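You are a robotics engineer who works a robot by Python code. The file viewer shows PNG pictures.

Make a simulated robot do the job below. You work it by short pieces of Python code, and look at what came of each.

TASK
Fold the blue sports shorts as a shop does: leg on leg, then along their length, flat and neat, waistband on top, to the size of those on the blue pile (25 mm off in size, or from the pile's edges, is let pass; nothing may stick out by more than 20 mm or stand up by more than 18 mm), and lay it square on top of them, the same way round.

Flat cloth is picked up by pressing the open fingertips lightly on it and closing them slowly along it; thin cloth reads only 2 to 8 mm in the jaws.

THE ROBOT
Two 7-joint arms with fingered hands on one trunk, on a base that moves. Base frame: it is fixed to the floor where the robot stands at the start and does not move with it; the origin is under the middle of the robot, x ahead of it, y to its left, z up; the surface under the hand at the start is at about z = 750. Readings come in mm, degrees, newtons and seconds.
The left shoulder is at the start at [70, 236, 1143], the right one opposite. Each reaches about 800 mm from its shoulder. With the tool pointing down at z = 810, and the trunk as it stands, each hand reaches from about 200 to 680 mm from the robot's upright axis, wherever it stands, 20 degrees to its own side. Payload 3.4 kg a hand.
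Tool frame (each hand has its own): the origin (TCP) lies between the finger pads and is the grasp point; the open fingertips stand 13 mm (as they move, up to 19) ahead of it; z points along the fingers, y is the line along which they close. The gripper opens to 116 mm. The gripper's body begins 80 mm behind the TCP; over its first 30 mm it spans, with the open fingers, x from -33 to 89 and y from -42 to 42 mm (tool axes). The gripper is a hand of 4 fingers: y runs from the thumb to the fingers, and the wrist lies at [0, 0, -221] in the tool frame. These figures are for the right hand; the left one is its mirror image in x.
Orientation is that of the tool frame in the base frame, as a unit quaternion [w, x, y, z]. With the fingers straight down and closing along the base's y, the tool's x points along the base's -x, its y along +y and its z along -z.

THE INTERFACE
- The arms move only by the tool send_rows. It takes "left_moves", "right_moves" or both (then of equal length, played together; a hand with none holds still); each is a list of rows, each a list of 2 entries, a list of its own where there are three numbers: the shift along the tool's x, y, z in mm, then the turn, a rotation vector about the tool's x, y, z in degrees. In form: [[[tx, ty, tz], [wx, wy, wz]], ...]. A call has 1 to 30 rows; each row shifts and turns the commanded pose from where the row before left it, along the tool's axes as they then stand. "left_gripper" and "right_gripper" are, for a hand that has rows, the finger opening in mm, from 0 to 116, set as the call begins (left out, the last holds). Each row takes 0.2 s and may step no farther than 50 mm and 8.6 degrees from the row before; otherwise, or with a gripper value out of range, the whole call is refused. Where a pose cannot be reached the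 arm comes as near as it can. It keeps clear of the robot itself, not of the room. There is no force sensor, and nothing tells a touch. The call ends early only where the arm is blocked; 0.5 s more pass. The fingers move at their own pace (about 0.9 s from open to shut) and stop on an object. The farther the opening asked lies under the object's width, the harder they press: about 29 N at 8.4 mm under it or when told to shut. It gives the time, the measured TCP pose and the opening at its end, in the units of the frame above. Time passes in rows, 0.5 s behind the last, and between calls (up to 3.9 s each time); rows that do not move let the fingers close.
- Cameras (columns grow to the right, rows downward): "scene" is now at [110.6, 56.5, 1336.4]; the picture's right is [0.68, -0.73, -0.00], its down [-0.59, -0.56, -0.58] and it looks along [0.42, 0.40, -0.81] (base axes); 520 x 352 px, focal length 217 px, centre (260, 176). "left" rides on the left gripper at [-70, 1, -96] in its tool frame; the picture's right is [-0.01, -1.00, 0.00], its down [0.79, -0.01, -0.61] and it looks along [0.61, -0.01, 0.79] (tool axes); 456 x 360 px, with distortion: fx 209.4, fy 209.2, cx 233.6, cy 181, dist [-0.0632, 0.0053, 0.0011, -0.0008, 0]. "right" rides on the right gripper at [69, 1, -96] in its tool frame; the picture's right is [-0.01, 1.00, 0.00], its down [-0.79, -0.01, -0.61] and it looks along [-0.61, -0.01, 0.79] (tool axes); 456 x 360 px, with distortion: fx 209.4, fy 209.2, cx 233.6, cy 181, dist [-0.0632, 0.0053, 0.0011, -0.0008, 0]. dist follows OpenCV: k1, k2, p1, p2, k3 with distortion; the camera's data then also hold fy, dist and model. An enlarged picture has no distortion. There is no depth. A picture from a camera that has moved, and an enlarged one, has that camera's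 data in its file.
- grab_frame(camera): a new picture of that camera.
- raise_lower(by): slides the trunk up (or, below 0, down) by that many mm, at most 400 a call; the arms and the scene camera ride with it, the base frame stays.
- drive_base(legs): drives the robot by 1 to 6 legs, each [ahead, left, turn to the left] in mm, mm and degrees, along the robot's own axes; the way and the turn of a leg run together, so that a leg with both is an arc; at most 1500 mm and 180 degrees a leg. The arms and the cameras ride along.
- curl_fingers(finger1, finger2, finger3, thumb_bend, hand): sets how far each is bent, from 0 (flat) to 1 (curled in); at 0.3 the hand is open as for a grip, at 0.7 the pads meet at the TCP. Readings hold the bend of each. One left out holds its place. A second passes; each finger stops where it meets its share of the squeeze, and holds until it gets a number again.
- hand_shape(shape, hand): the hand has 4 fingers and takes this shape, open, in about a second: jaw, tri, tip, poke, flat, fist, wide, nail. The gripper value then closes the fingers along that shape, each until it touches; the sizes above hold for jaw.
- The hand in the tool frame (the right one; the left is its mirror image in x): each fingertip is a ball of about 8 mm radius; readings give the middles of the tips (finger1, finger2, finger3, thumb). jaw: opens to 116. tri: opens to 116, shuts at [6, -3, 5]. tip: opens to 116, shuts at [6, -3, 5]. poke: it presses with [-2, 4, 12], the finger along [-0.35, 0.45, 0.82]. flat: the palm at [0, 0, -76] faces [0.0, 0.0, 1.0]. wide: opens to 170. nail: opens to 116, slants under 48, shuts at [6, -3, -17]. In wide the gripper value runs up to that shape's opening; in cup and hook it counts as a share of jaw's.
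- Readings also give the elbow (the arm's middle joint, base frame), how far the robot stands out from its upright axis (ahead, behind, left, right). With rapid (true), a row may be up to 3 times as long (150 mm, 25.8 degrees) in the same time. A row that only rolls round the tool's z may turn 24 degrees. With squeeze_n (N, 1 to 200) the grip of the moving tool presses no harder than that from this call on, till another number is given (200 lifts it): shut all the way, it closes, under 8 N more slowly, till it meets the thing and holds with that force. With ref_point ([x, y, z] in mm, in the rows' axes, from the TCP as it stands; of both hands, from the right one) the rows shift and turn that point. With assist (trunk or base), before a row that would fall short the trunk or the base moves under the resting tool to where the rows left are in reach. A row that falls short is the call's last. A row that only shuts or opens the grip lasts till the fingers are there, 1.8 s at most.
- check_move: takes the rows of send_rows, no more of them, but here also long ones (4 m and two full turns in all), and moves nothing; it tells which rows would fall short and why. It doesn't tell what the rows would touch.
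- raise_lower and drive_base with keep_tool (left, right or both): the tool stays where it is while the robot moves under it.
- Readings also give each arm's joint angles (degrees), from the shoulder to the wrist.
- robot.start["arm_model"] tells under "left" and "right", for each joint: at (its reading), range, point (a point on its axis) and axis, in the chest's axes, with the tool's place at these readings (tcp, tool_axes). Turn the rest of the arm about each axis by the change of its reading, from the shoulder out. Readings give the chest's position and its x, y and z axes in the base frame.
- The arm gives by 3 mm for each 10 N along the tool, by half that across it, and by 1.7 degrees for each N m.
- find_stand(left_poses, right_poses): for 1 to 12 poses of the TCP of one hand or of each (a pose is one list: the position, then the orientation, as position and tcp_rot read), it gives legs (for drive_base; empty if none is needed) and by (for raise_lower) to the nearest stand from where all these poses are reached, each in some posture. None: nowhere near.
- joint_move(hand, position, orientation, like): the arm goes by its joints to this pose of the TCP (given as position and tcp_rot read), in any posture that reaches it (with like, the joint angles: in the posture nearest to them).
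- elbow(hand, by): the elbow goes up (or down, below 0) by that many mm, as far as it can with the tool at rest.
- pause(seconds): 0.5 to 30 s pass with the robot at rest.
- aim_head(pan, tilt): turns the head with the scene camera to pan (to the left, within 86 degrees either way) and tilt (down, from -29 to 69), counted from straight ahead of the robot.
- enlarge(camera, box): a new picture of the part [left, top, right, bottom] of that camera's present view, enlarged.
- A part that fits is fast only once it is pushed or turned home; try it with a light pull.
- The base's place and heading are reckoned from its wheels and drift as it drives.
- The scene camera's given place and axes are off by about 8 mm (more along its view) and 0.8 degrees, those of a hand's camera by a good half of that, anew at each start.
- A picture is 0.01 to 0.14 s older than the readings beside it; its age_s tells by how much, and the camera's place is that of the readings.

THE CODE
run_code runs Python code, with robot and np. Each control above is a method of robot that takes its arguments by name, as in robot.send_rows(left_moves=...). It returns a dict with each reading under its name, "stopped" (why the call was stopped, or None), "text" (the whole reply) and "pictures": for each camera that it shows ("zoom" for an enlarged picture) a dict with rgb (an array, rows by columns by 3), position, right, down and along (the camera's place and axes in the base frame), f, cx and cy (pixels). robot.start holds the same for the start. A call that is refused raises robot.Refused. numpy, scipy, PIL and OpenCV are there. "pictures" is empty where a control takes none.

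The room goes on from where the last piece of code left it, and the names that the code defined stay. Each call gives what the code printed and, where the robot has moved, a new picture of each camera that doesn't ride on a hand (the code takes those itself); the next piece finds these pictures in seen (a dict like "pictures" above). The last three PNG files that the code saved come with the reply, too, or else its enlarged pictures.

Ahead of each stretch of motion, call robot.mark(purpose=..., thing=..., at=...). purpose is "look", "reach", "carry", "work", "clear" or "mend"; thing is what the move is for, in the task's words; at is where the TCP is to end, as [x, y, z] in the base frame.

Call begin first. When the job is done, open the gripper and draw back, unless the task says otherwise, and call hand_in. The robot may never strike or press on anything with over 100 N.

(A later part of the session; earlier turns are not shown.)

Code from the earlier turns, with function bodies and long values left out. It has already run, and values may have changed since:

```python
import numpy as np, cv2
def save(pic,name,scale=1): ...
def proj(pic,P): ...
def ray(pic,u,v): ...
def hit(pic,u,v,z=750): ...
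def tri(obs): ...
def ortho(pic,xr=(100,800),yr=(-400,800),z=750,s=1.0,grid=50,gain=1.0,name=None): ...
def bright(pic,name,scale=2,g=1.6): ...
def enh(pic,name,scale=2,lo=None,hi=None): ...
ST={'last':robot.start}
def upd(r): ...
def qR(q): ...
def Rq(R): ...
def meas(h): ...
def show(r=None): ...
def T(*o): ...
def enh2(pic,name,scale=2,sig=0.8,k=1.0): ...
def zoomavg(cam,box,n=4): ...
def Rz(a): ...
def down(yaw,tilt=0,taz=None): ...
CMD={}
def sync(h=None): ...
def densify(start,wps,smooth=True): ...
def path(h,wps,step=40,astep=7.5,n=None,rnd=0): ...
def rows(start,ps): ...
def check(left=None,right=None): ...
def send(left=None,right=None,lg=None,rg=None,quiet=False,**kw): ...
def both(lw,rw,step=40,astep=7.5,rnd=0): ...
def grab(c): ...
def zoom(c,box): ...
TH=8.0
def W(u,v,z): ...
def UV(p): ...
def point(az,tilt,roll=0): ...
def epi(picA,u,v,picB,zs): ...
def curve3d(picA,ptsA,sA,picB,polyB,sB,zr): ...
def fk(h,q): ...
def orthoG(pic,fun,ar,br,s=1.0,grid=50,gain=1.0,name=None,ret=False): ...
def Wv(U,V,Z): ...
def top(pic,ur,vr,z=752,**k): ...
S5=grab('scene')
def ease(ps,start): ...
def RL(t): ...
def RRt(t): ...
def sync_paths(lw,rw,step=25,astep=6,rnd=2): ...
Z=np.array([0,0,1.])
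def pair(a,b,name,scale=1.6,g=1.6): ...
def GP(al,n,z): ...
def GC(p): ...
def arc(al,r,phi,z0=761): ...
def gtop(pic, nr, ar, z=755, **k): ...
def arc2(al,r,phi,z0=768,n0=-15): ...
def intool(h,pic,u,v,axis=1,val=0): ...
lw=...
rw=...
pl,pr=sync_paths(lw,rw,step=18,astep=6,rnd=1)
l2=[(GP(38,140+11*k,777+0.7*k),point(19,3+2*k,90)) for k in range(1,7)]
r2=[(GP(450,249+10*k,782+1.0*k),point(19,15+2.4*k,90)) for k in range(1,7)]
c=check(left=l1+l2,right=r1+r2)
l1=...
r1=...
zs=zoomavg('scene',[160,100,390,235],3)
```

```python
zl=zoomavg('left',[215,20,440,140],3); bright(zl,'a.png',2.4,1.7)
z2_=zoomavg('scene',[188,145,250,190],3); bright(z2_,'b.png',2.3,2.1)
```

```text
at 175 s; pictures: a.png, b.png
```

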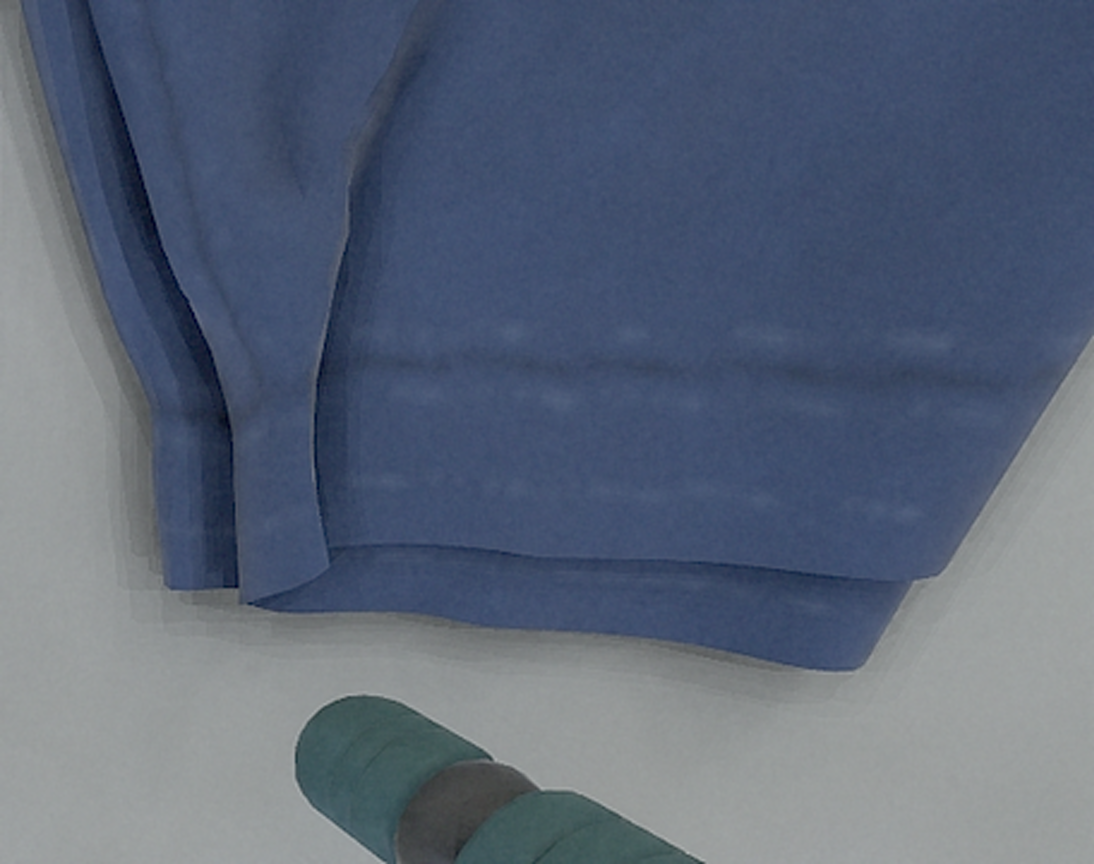

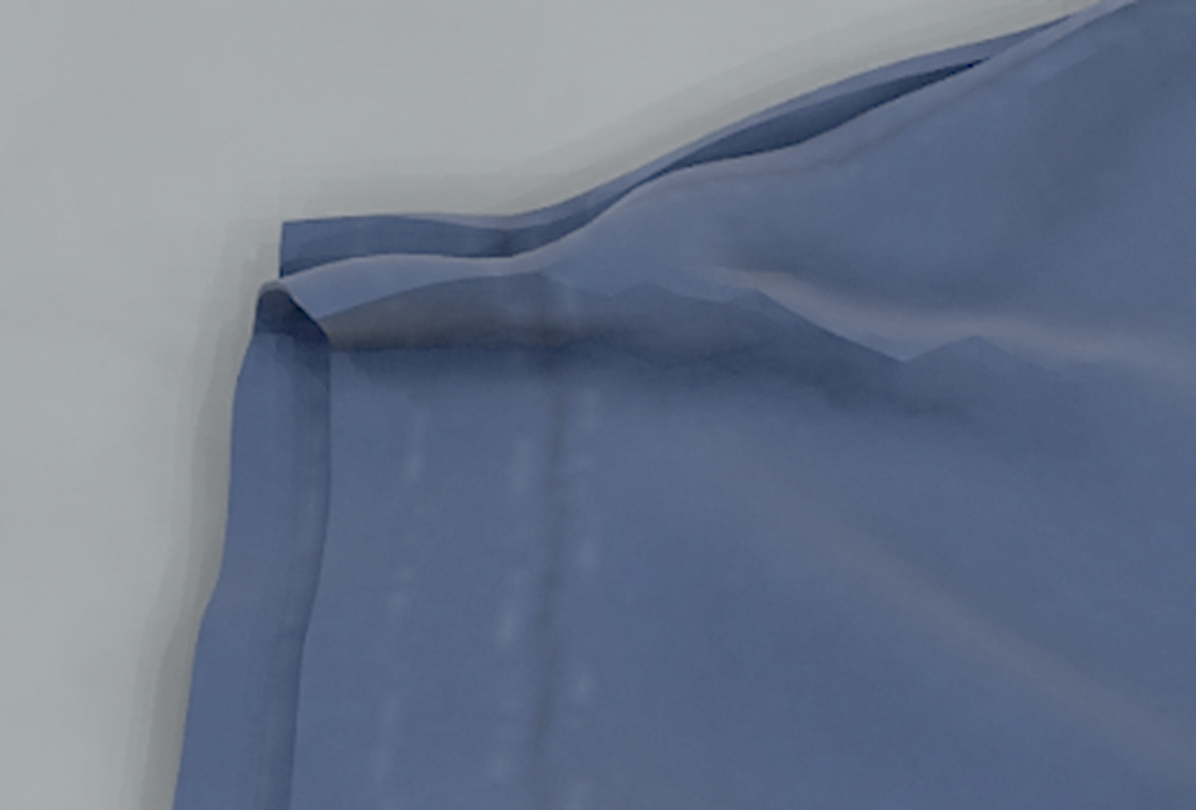

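```python
RLm=point(19,0,180); RRm=point(19,0,0)
lw=[(GP(170,225,880),point(19,2,145)),(GP(276,230,835),RLm)]
rw=[(GP(400,70,885),point(19,3,35)),(GP(276,34,835),RRm)]
pl,pr=sync_paths(lw,rw,step=30,astep=8.2,rnd=2)
c=check(left=pl+[(GP(276,230,800),RLm),(GP(276,230,766),RLm)],right=pr+[(GP(276,34,800),RRm),(GP(276,34,766),RRm)])
if 'every row is in reach' in c['text']:
    robot.mark(purpose='reach',thing='fold line of the blue sports shorts',at=list(GP(276,34,766)))
    send(left=pl,right=pr,lg=76,rg=76)
    L7=grab('left'); R7=grab('right'); pair(L7,R7,'p0.png')
    gtop(L7,(120,340),(150,400),z=762,s=3,gain=1.6,grid=20,name='o1.png')
    gtop(R7,(-60,160),(150,400),z=762,s=3,gain=1.6,grid=20,name='o2.png')
```

```text
left hand would fall short: row 8, 9, 10, 11, 12, 13, 14 (row 8: the arm is stretched; short by 20.0 mm and 6.0 degrees; no clear posture reaches the last pose from here; it does with the base 200.0 mm ahead and 0.0 to the left; with assist the robot looks for a place from which the rows are in reach)
left fingertips at the last pose, as now bent (base frame): [[702.0, 660.0, 761.0], [736.0, 677.0, 763.0], [710.0, 728.0, 761.0], [676.0, 710.0, 762.0]]
right fingertips at the last pose, as now bent (base frame): [[502.0, 623.0, 761.0], [536.0, 640.0, 761.0], [561.0, 590.0, 762.0], [529.0, 573.0, 761.0]]
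at 175 s; pictures: scene
```

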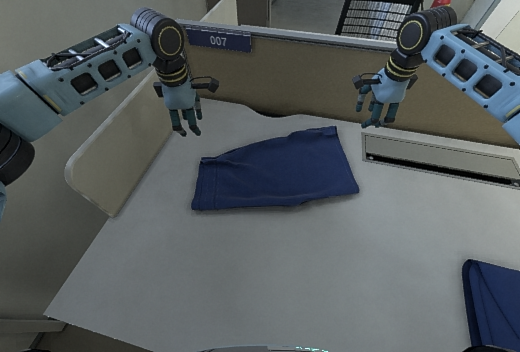

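```python
robot.mark(purpose='reach',thing='fold line of the blue sports shorts',at=list(GP(276,34,766)))
r=upd(robot.drive_base(legs=[[31,-7,-15.2]])); sync(); print(r['stopped'],UV(list(r['robot x, y, heading'][:2])+[0]),r['robot x, y, heading'])
print(GC(CMD['left'][0]),GC(CMD['right'][0]))
zs=zoomavg('scene',[110,100,370,250],2); gtop(zs,(-60,360),(-50,550),z=760,s=2,gain=2.0,name='o.png')
lw=[(GP(276,230,835),RLm)]
rw=[(GP(400,60,880),point(12,3,30)),(GP(276,34,835),RRm)]
pl=path('left',lw,step=30,astep=8.2); n=max(len(pl),len(path('right',rw,30,8.2)))
pl=path('left',lw,n=n); pr=path('right',rw,n=n,rnd=2)
c=check(left=pl+[(GP(276,230,800),RLm),(GP(276,230,766),RLm)],right=pr+[(GP(276,34,800),RRm),(GP(276,34,766),RRm)])
```

```text
None [197.8 494.5   0. ] [127.1, 517.2, 8.3]
[195.2 245.2 900.4] [657.1 120.7 904.7]
every row is in reach
left fingertips at the last pose, as now bent (base frame): [[702.0, 660.0, 762.0], [736.0, 678.0, 763.0], [710.0, 728.0, 761.0], [676.0, 711.0, 762.0]]
right fingertips at the last pose, as now bent (base frame): [[501.0, 622.0, 760.0], [535.0, 639.0, 760.0], [560.0, 589.0, 761.0], [528.0, 572.0, 760.0]]
at 176 s; pictures: scene, o.png
```

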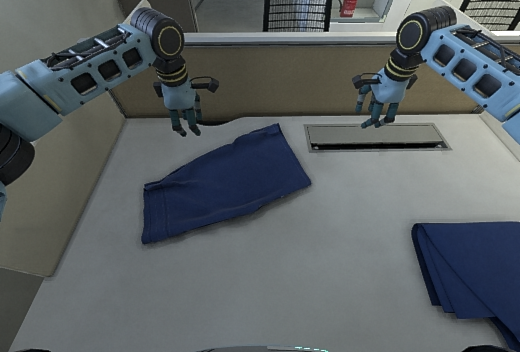

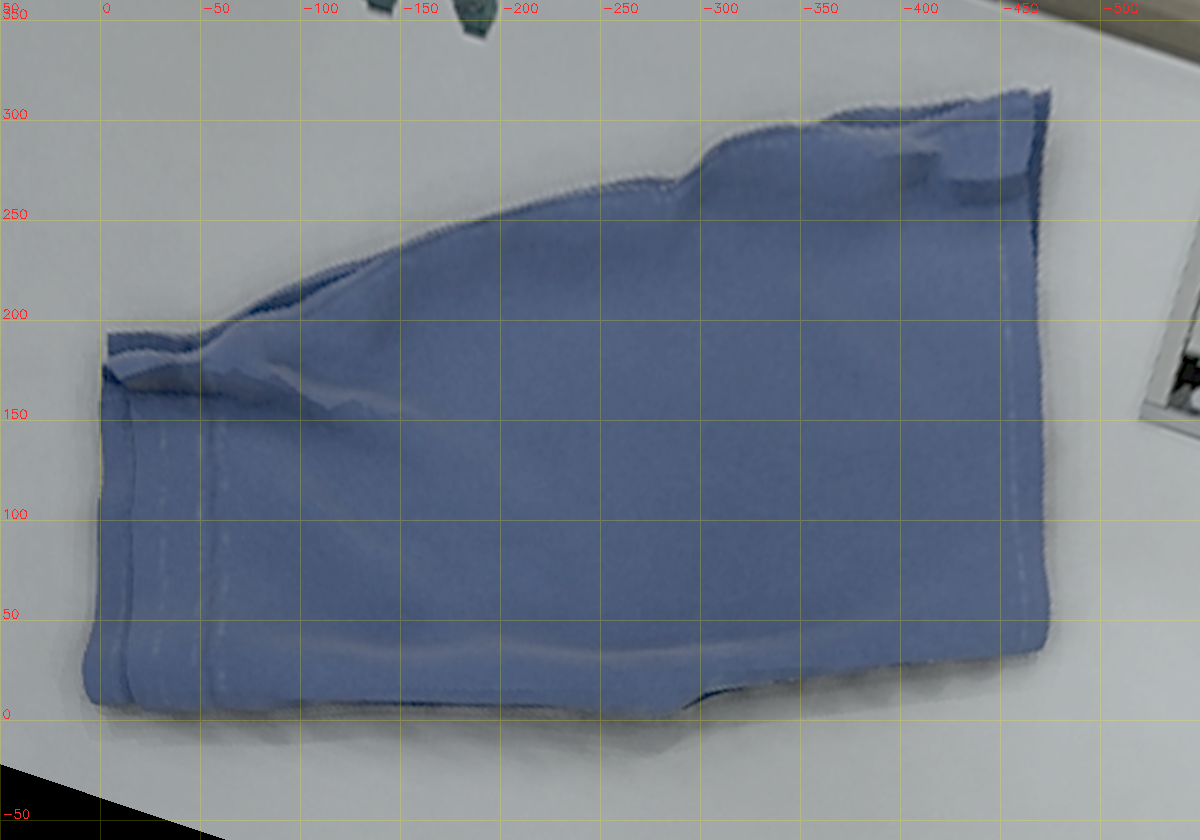

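```python
AL=269
lw=[(GP(AL,230,835),RLm)]
rw=[(GP(400,60,880),point(12,3,30)),(GP(AL,34,835),RRm)]
pl=path('left',lw,n=n); pr=path('right',rw,n=n,rnd=2)
c=check(left=pl,right=pr)
if 'every row is in reach' in c['text']:
    send(left=pl,right=pr,lg=76,rg=76)
    L7=grab('left'); R7=grab('right'); pair(L7,R7,'p0.png')
    gtop(L7,(120,340),(150,400),z=762,s=3,gain=1.6,grid=20,name='o1.png')
    gtop(R7,(-60,160),(150,400),z=762,s=3,gain=1.6,grid=20,name='o2.png')
```

```text
every row is in reach
left fingertips at the last pose, as now bent (base frame): [[699.0, 667.0, 831.0], [732.0, 684.0, 832.0], [706.0, 735.0, 831.0], [673.0, 718.0, 832.0]]
right fingertips at the last pose, as now bent (base frame): [[498.0, 628.0, 829.0], [532.0, 646.0, 829.0], [557.0, 596.0, 830.0], [524.0, 579.0, 829.0]]
left at [703.6 700.6 835.3] err [-0.   0.8  0.3] ang 0.2 gap 75.0 tipz [4.6, 5.6, 5.3, 4.0] q [83.7, 13.3, -88.2, 52.3, 84.8, -86.4, -32.2]
right at [527.6 612.5 834.5] err [-1.   0.8 -0.5] ang 0.3 gap 76.9 tipz [5.0, 5.1, 4.3, 5.3] q [82.2, 10.2, -90.9, 93.1, 81.8, -88.3, -25.8]
at 180 s; pictures: scene, p0.png, o1.png, o2.png
```

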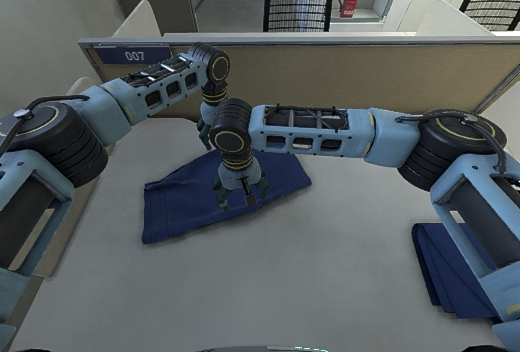

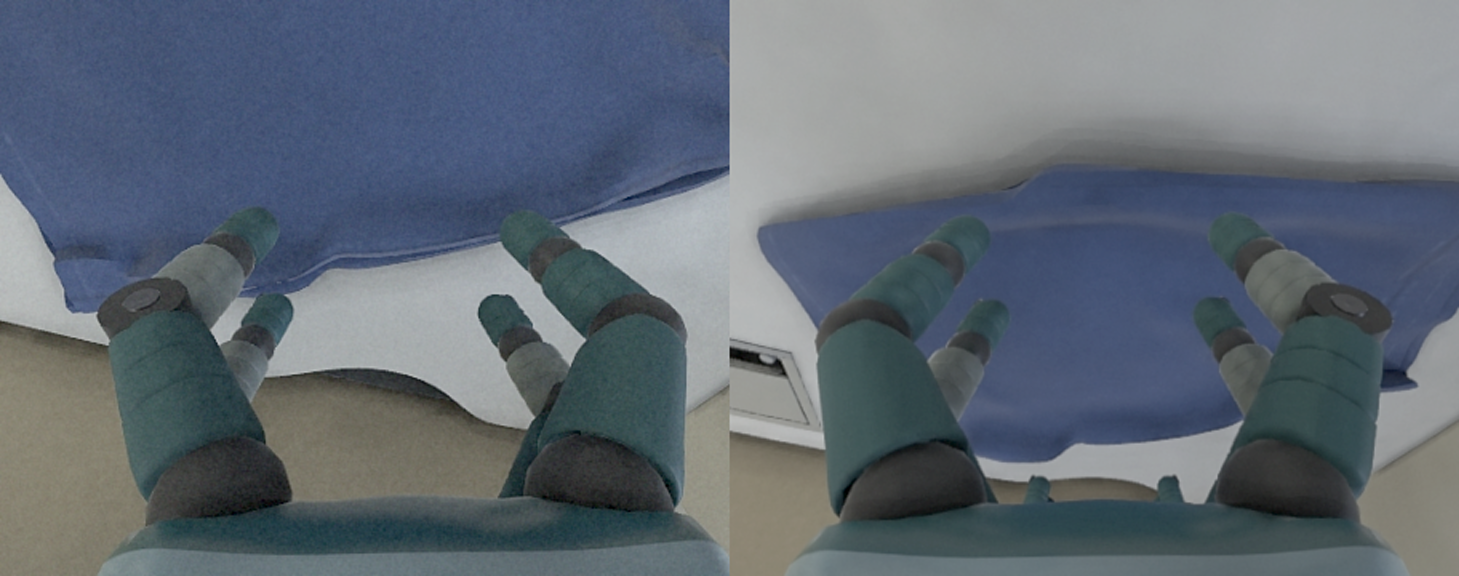

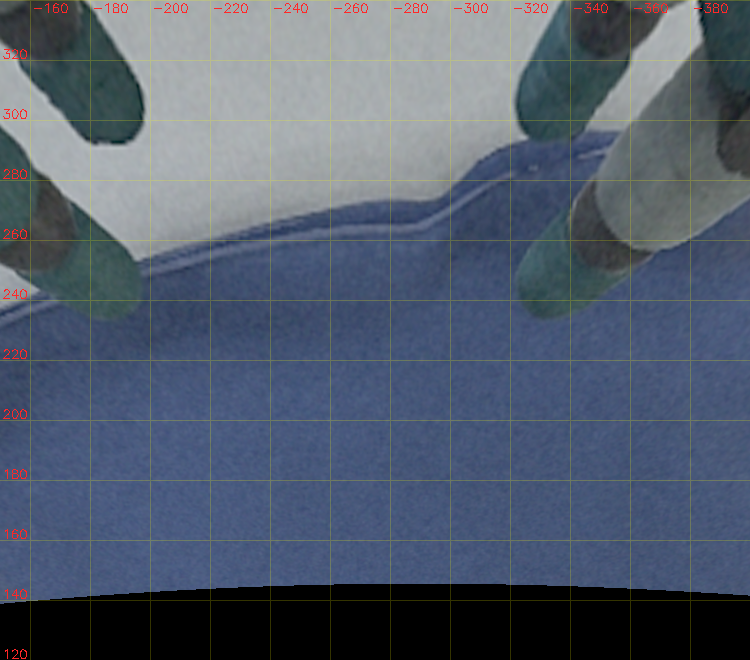

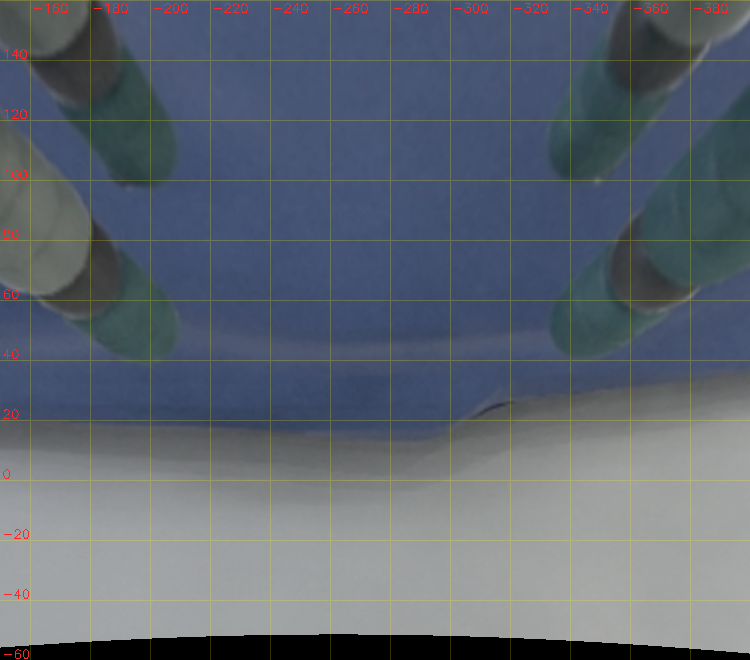

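```python
NL,NR=229,51
pl=[(GP(AL,NL,z),RLm) for z in(810,788,774,766)]; pr=[(GP(AL,n_,z),RRm) for n_,z in((43,810),(NR,788),(NR,774),(NR,766))]
c=check(left=pl,right=pr)
if 'every row is in reach' in c['text']:
    send(left=pl,right=pr)
    pair(grab('left'),grab('right'),'p0.png')
```

```text
every row is in reach
left fingertips at the last pose, as now bent (base frame): [[706.0, 650.0, 762.0], [740.0, 667.0, 762.0], [698.0, 749.0, 762.0], [664.0, 732.0, 763.0]]
right fingertips at the last pose, as now bent (base frame): [[505.0, 652.0, 760.0], [539.0, 669.0, 760.0], [581.0, 587.0, 760.0], [548.0, 571.0, 760.0]]
left at [702.5 700.  767.4] err [-0.2  0.6  1.4] ang 0.1 gap 75.0 tipz [4.6, 5.6, 5.3, 4.0] q [76.9, 10.3, -89.0, 46.1, 81.5, -79.9, -34.7]
right at [542.6 620.3 767.4] err [-1.1  1.   1.4] ang 0.3 gap 76.9 tipz [4.3, 5.1, 4.3, 5.3] q [75.9, 7.1, -95.1, 84.0, 76.2, -81.9, -30.2]
at 181 s; pictures: scene, p0.png
```

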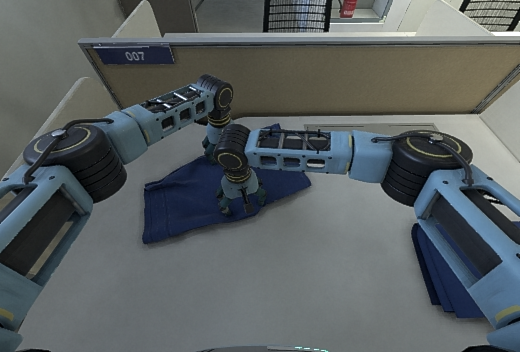

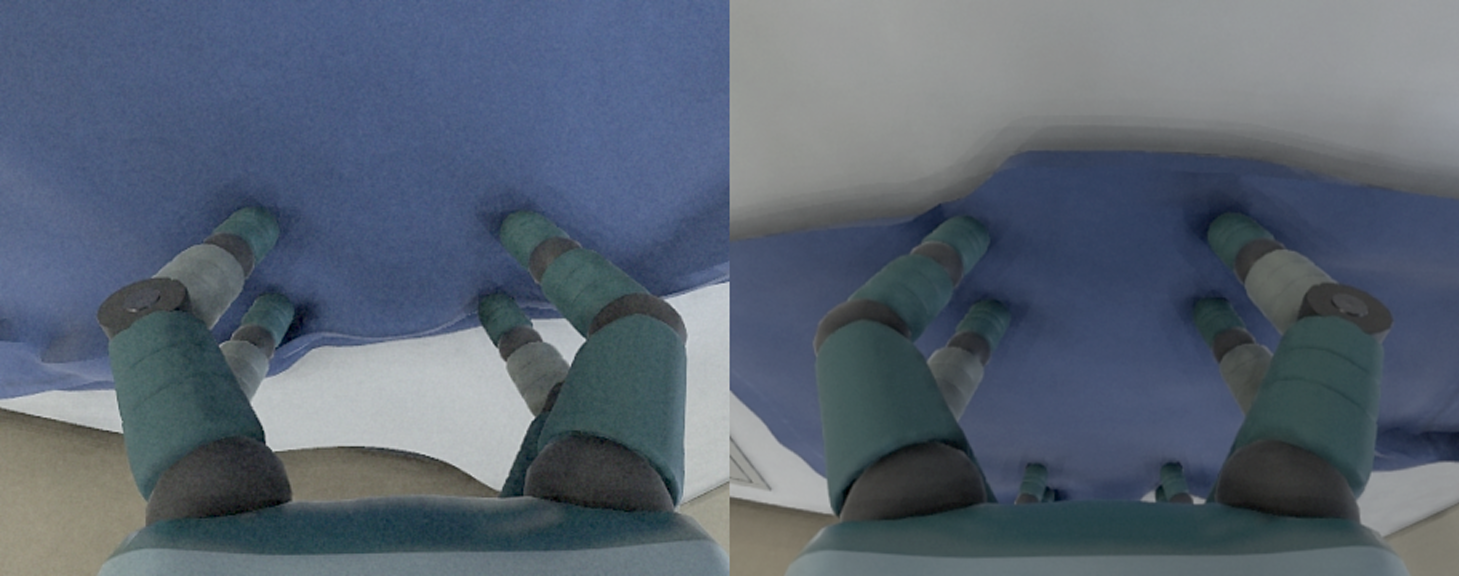

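```python
robot.mark(purpose='work',thing='blue sports shorts, fold along their length',at=list(GP(AL,NR,1030)))
a=[(GP(AL,NL,764.5),RLm)]; b=[(GP(AL,NR,764.5),RRm)]
send(left=a*2,right=b*2,lg=50,rg=50)
pair(grab('left'),grab('right'),'p0.png')
send(left=a*2,right=b*2,lg=26,rg=26,quiet=True)
send(left=a*4,right=b*4,lg=0,rg=0)
print(ST['last']['left_fingertips'],ST['last']['right_fingertips'])
pair(grab('left'),grab('right'),'p1.png')
zs=zoomavg('scene',[130,110,330,250],2); bright(zs,'a.png',2.4,2.0)
```

```text
left at [702.8 699.9 765.6] err [0.1 0.5 1.1] ang 0.1 gap 28.5 tipz [-2.8, -0.8, -1.2, -0.7] q [76.7, 10.1, -89.0, 45.7, 81.5, -79.7, -34.9]
right at [542.7 620.2 765.6] err [-1.   0.9  1.1] ang 0.5 gap 25.1 tipz [-0.5, -0.6, 0.3, 0.7] q [75.7, 7.2, -95.2, 84.0, 75.9, -81.7, -30.1]
left at [702.6 699.5 768.4] err [-0.1  0.1  3.9] ang 0.2 gap 0.9 tipz [4.7, 5.6, 6.2, 5.4] q [76.9, 9.9, -88.9, 45.4, 81.6, -79.9, -35.1]
right at [542.7 620.4 767.9] err [-1.   1.1  3.4] ang 0.5 gap 3.7 tipz [3.9, 4.3, 3.7, 4.5] q [75.9, 7.2, -95.0, 83.8, 76.2, -81.8, -30.4]
[[-19.2, 10.0, 4.7], [18.4, 9.3, 5.6], [19.5, -10.7, 6.2], [-18.9, -10.4, 5.4]] [[19.5, 12.9, 3.9], [-18.9, 10.9, 4.3], [-19.1, -7.7, 3.7], [18.4, -6.6, 4.5]]
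at 188 s; pictures: scene, p0.png, p1.png, a.png
```

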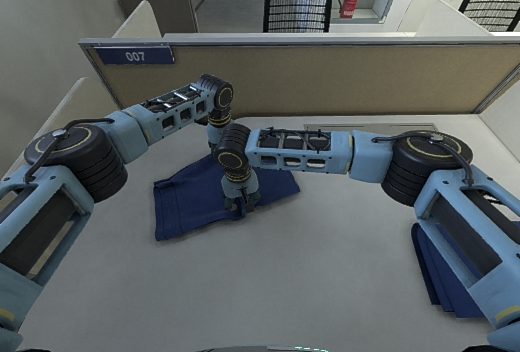

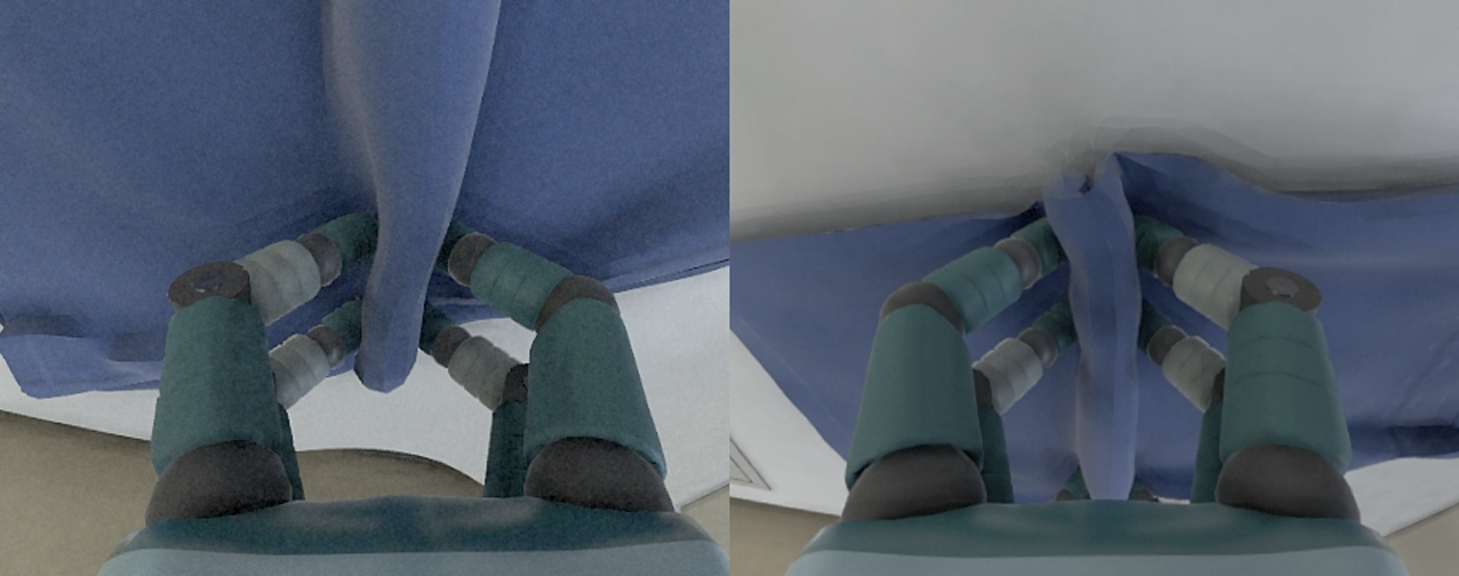

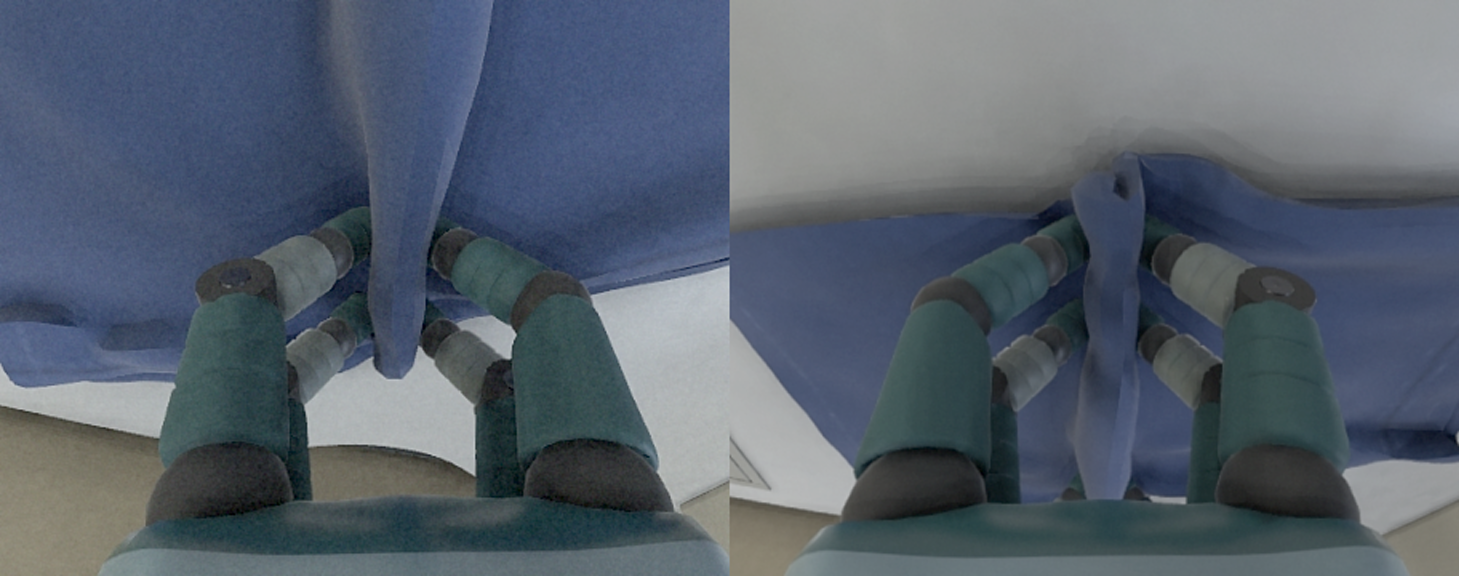

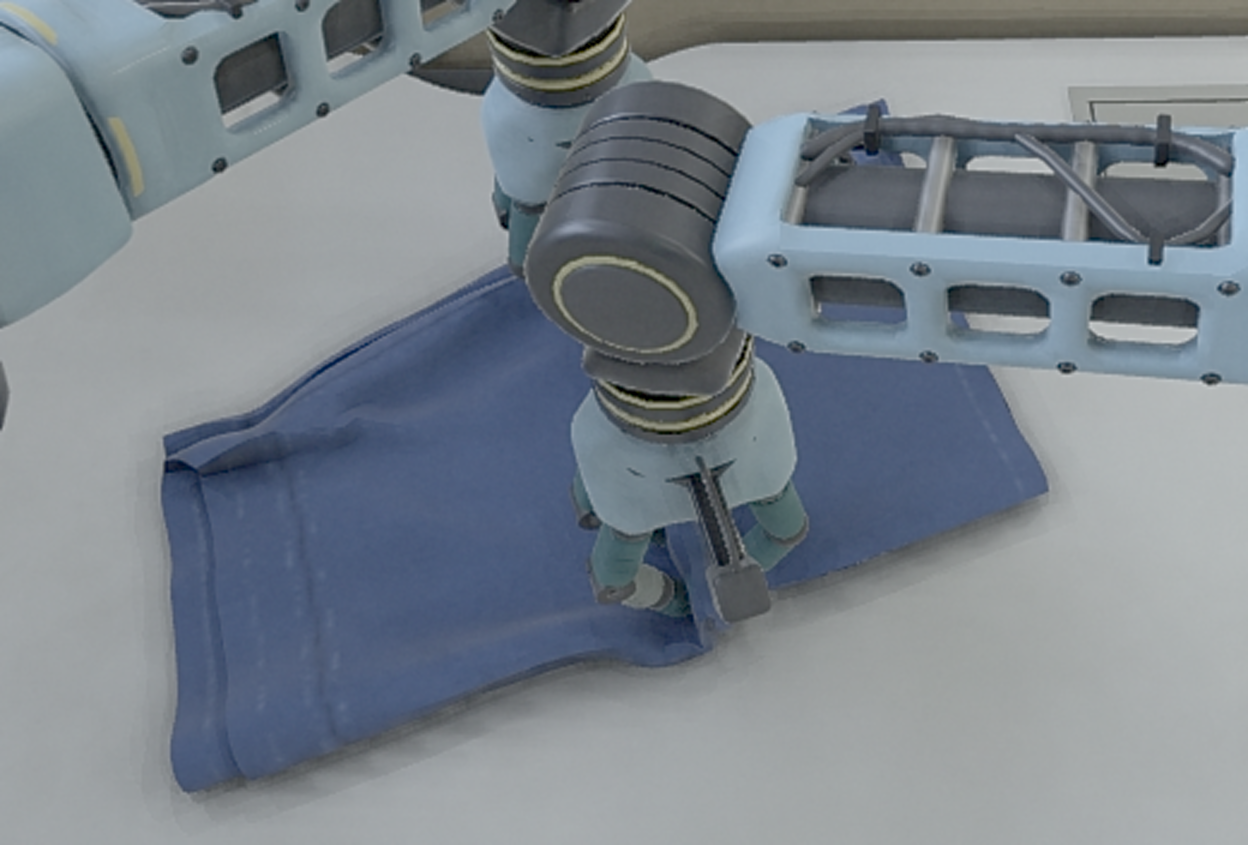

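```python
zsq=(772,782,797,817,840,865,890)
send(left=[(GP(AL,NL,z),RLm) for z in zsq],right=[(GP(AL,NR,z),RRm) for z in zsq])
pair(grab('left'),grab('right'),'p1.png')
zs=zoomavg('scene',[130,100,330,250],1); bright(zs,'a.png',2.4,2.0)
```

```text
left at [701.9 700.1 890.8] err [-0.8  0.7  0.8] ang 0.1 gap 1.6 tipz [5.1, 5.5, 6.2, 4.8] q [89.1, 14.5, -86.6, 54.8, 87.4, -91.8, -30.9]
right at [542.7 620.3 889.3] err [-1.   1.  -0.7] ang 0.3 gap 3.7 tipz [3.9, 4.3, 3.7, 4.7] q [87.2, 8.6, -86.1, 89.3, 86.7, -93.4, -28.1]
at 192 s; pictures: scene, p1.png, a.png
```

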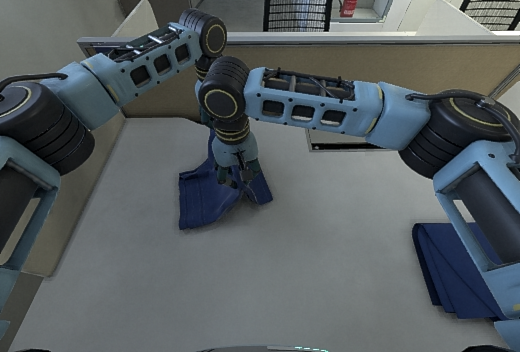

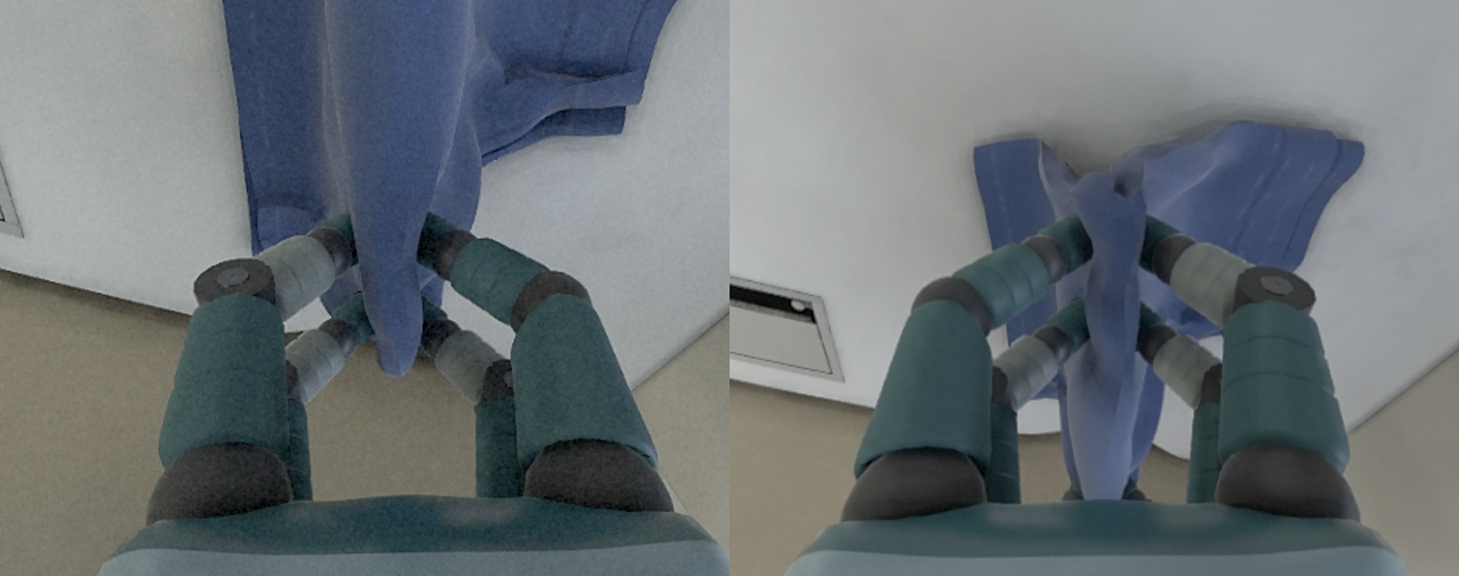

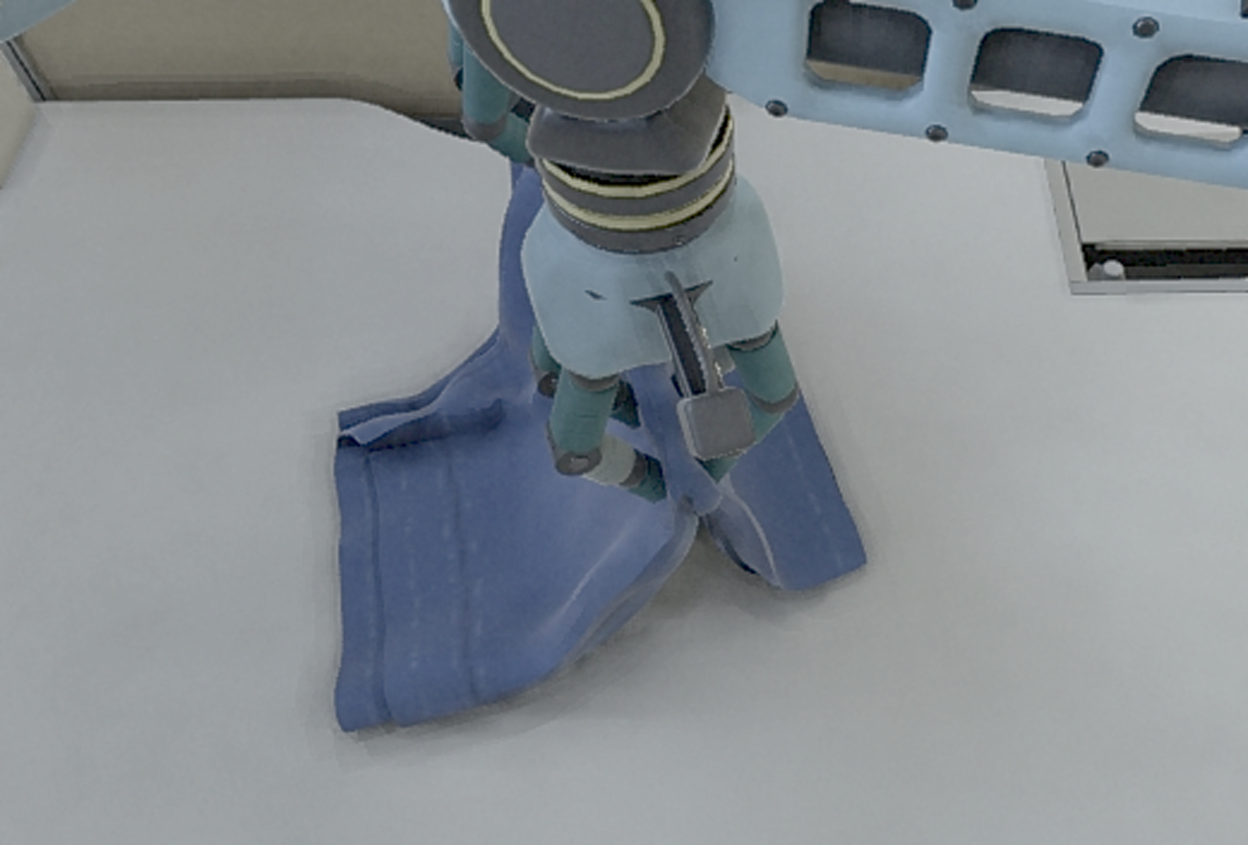

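```python
print('dark thing',[UV(hit(S5,490,347,z)) for z in(0,500,900)])
for u,v in[(1128,265),(1247,420),(1155,493)]:
    o,d=ray(S5,u/2.5,v/2.5); o=UV(o); d=UV(d*1000)/1000; print('partition',np.round(o+d*(-345-o[1])/d[1]))
r=upd(robot.raise_lower(by=110)); show(); 
for h in('left','right'): print(GC(meas(h)[0]))
dz=np.mean([meas(h)[0][2]-CMD[h][0][2] for h in('left','right')])
for h in('left','right'): CMD[h]=(CMD[h][0]+dz*Z,CMD[h][1])
SEP=NL-NR
def pairpose(u,v,z,az,tilt=0,sep=None):
    """centre of the fold line; az = azimuth from right hand to left hand; tilt>0: fingers lean toward az-90"""
    sep=sep or SEP; a=np.radians(az); e=np.array([np.cos(a),np.sin(a)])
    pL=W(u+e[0]*sep/2,v+e[1]*sep/2,z); pR=W(u-e[0]*sep/2,v-e[1]*sep/2,z)
    return (pL,down(TH+az+180,tilt,TH+az-90)),(pR,down(TH+az,tilt,TH+az-90))
def pairpath(keys,step=25,astep=5,rnd=2,sm=False):
    K=np.array(keys,float); c=[0]
    for i in range(1,len(K)): c.append(c[-1]+max(np.linalg.norm(K[i,:3]-K[i-1,:3])/step,np.abs(K[i,3:5]-K[i-1,3:5]).max()/astep,1e-3))
    N=int(np.ceil(c[-1])); t=np.linspace(0,1,N+1)
    if sm: t=0.5*t+0.5*t*t*(3-2*t)
    Q=np.stack([np.interp(t*c[-1],c,K[:,k]) for k in range(K.shape[1])],1)
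    for _ in range(rnd): Q[1:-1]=0.25*Q[:-2]+0.5*Q[1:-1]+0.25*Q[2:]
    P=[pairpose(*q) for q in Q[1:]]; return [p[0] for p in P],[p[1] for p in P]
c0=UV(0.5*(CMD['left'][0]+CMD['right'][0])); print(c0)
pl,pr=pairpath([(c0[0],c0[1],c0[2],18.7,0),(c0[0]-5,c0[1],1035,19,0),(630,510,1060,55,0),(540,450,1065,90,0)],step=22,astep=4.5,sm=True)
print(len(pl)); c=check(left=pl,right=pr)
```

```text
dark thing [array([ -79. , -810.3,    0. ]), array([ -51.7, -393.8,  500. ]), array([-29.9, -60.5, 900. ])]
partition [ 812. -345.  953.]
partition [ 471. -345.  952.]
partition [ 455. -345.  771.]
t 194.1 stopped None base [127.2, 517.2, 8.3] chest [131.0, 515.4, 1218.3]
left [702.2, 700.5, 1000.1] [0.001, 0.972, 0.233, 0.0] gap 1.6 q [88.8, 14.6, -86.3, 55.0, 87.0, -91.8, -30.8] elb [425.0, 837.0, 1215.0]
right [543.4, 620.0, 998.6] [0.002, -0.233, 0.973, -0.001] gap 3.7 q [87.2, 8.7, -86.4, 89.5, 86.7, -93.1, -28.1] elb [503.0, 316.0, 1207.0]
[ 267.7  229.1 1000.1]
[268.2  51.  998.6]
[708.9 566.2 999.4]
18
every row is in reach
left fingertips at the last pose, as now bent (base frame): [[470.0, 592.0, 1061.0], [464.0, 629.0, 1061.0], [446.0, 627.0, 1060.0], [454.0, 589.0, 1062.0]]
right fingertips at the last pose, as now bent (base frame): [[473.0, 412.0, 1061.0], [470.0, 450.0, 1061.0], [488.0, 453.0, 1061.0], [492.0, 415.0, 1061.0]]
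at 195 s; pictures: scene
```

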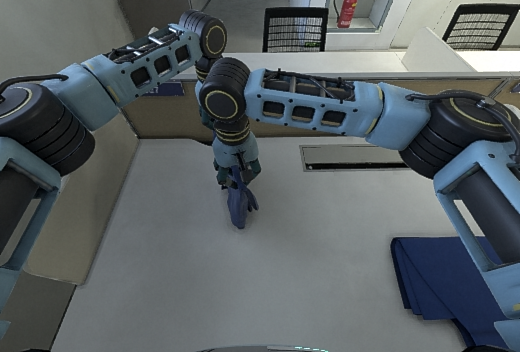

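```python
robot.mark(purpose='carry',thing='folded blue sports shorts',at=list(W(525,-164,800)))
send(left=pl,right=pr)
S7=grab('scene'); bright(S7,'s0.png',2.2,1.9)
r=upd(robot.drive_base(legs=[[-195,-528,-0.3]])); sync(); show(); print(UV(list(r['robot x, y, heading'][:2])+[0]))
print(UV(CMD['left'][0]),UV(CMD['right'][0]))
S7=grab('scene'); bright(S7,'s.png',2.5,1.9)
```

```text
left at [ 458.6  608.9 1066.3] err [-1.1 -0.   1.3] ang 0.4 gap 1.6 tipz [5.1, 5.5, 6.2, 4.0] q [93.5, 29.6, -79.8, 120.5, 98.8, -98.8, 91.6]
right at [ 483.4  432.7 1064.7] err [-1.1  0.1 -0.3] ang 0.2 gap 4.0 tipz [3.9, 4.3, 3.7, 2.8] q [87.4, 47.8, -73.1, 130.2, 98.1, -102.6, -96.7]
t 203.7 stopped None base [5.9, -30.7, 8.2] chest [9.8, -27.0, 1218.1]
left [338.7, 67.9, 1066.0] [0.002, 0.655, 0.755, -0.002] gap 1.6 q [93.5, 29.8, -79.7, 120.8, 98.6, -98.5, 91.7] elb [273.0, 361.0, 1239.0]
right [364.3, -108.5, 1064.8] [0.001, 0.756, -0.654, 0.001] gap 4.0 q [87.3, 47.9, -73.0, 130.1, 98.2, -102.6, -97.3] elb [337.0, -406.0, 1217.0]
[  1.6 -31.2   0. ]
[ 344.9   20.1 1066. ] [ 345.7 -158.1 1064.8]
at 204 s; pictures: scene, s0.png, s.png
```

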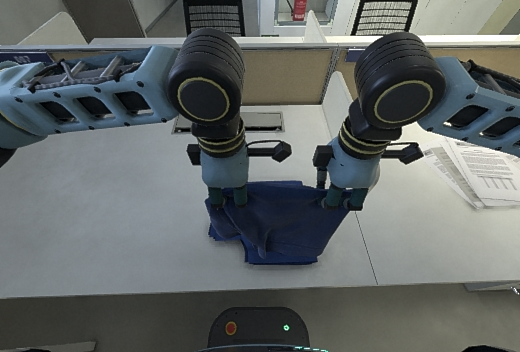

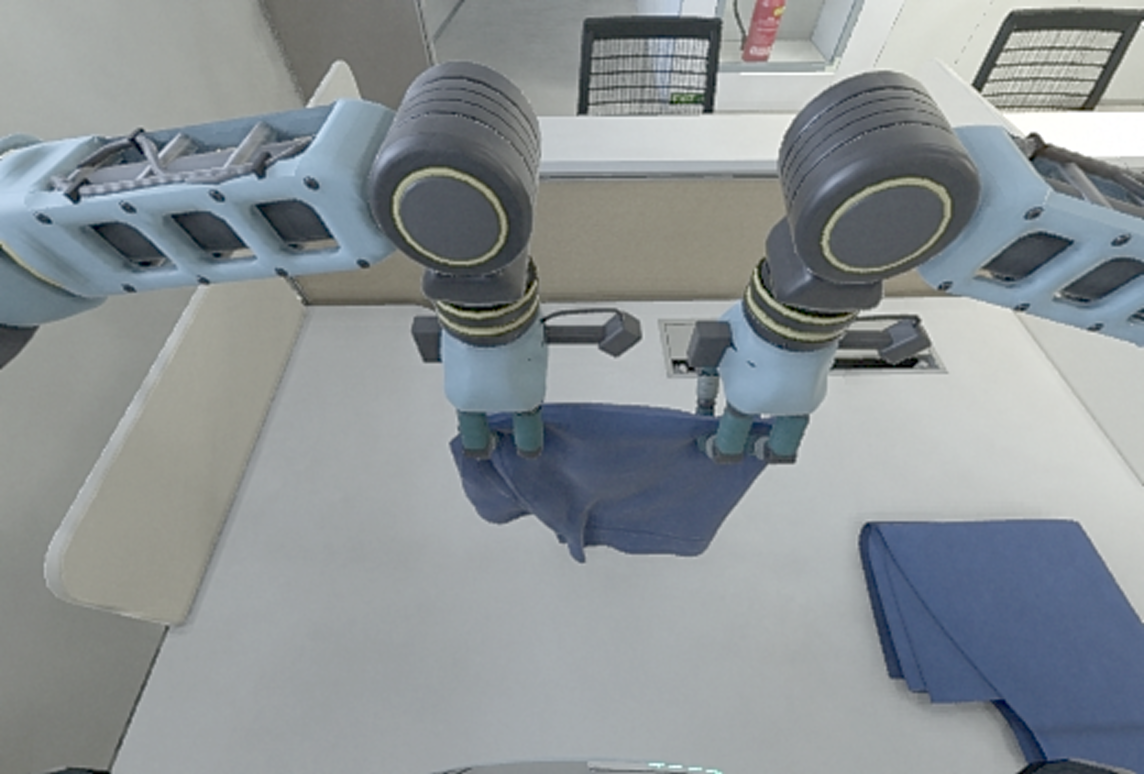

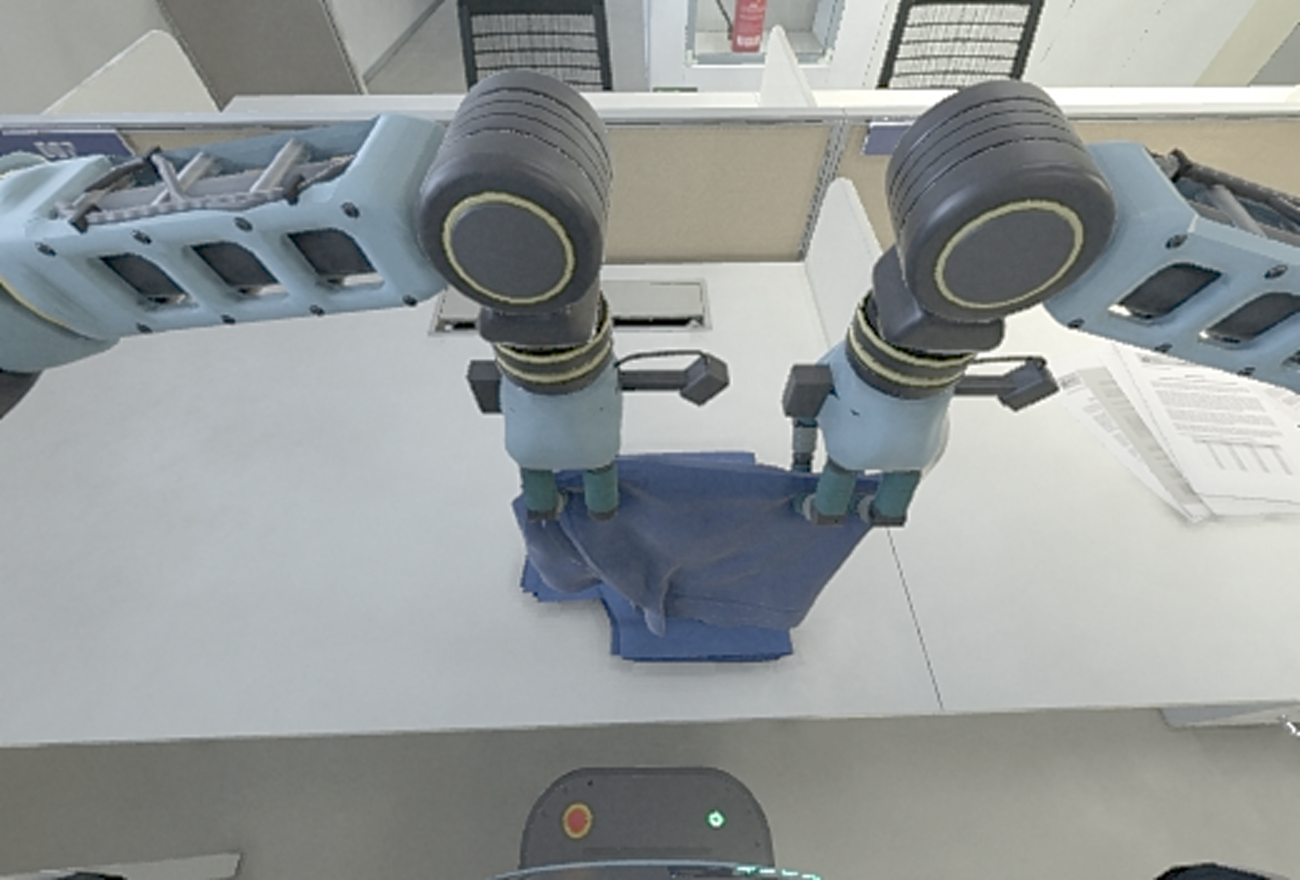

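```python
zs=zoomavg('scene',[195,165,375,280],2); bright(zs,'a.png',2.5,2.1)
top(zs,(200,640),(-280,180),z=772,s=2.2,gain=2.0,name='o2.png')
L8=grab('left'); R8=grab('right'); pair(L8,R8,'p1.png')
```

```text
at 205 s; pictures: a.png, o2.png, p1.png
```

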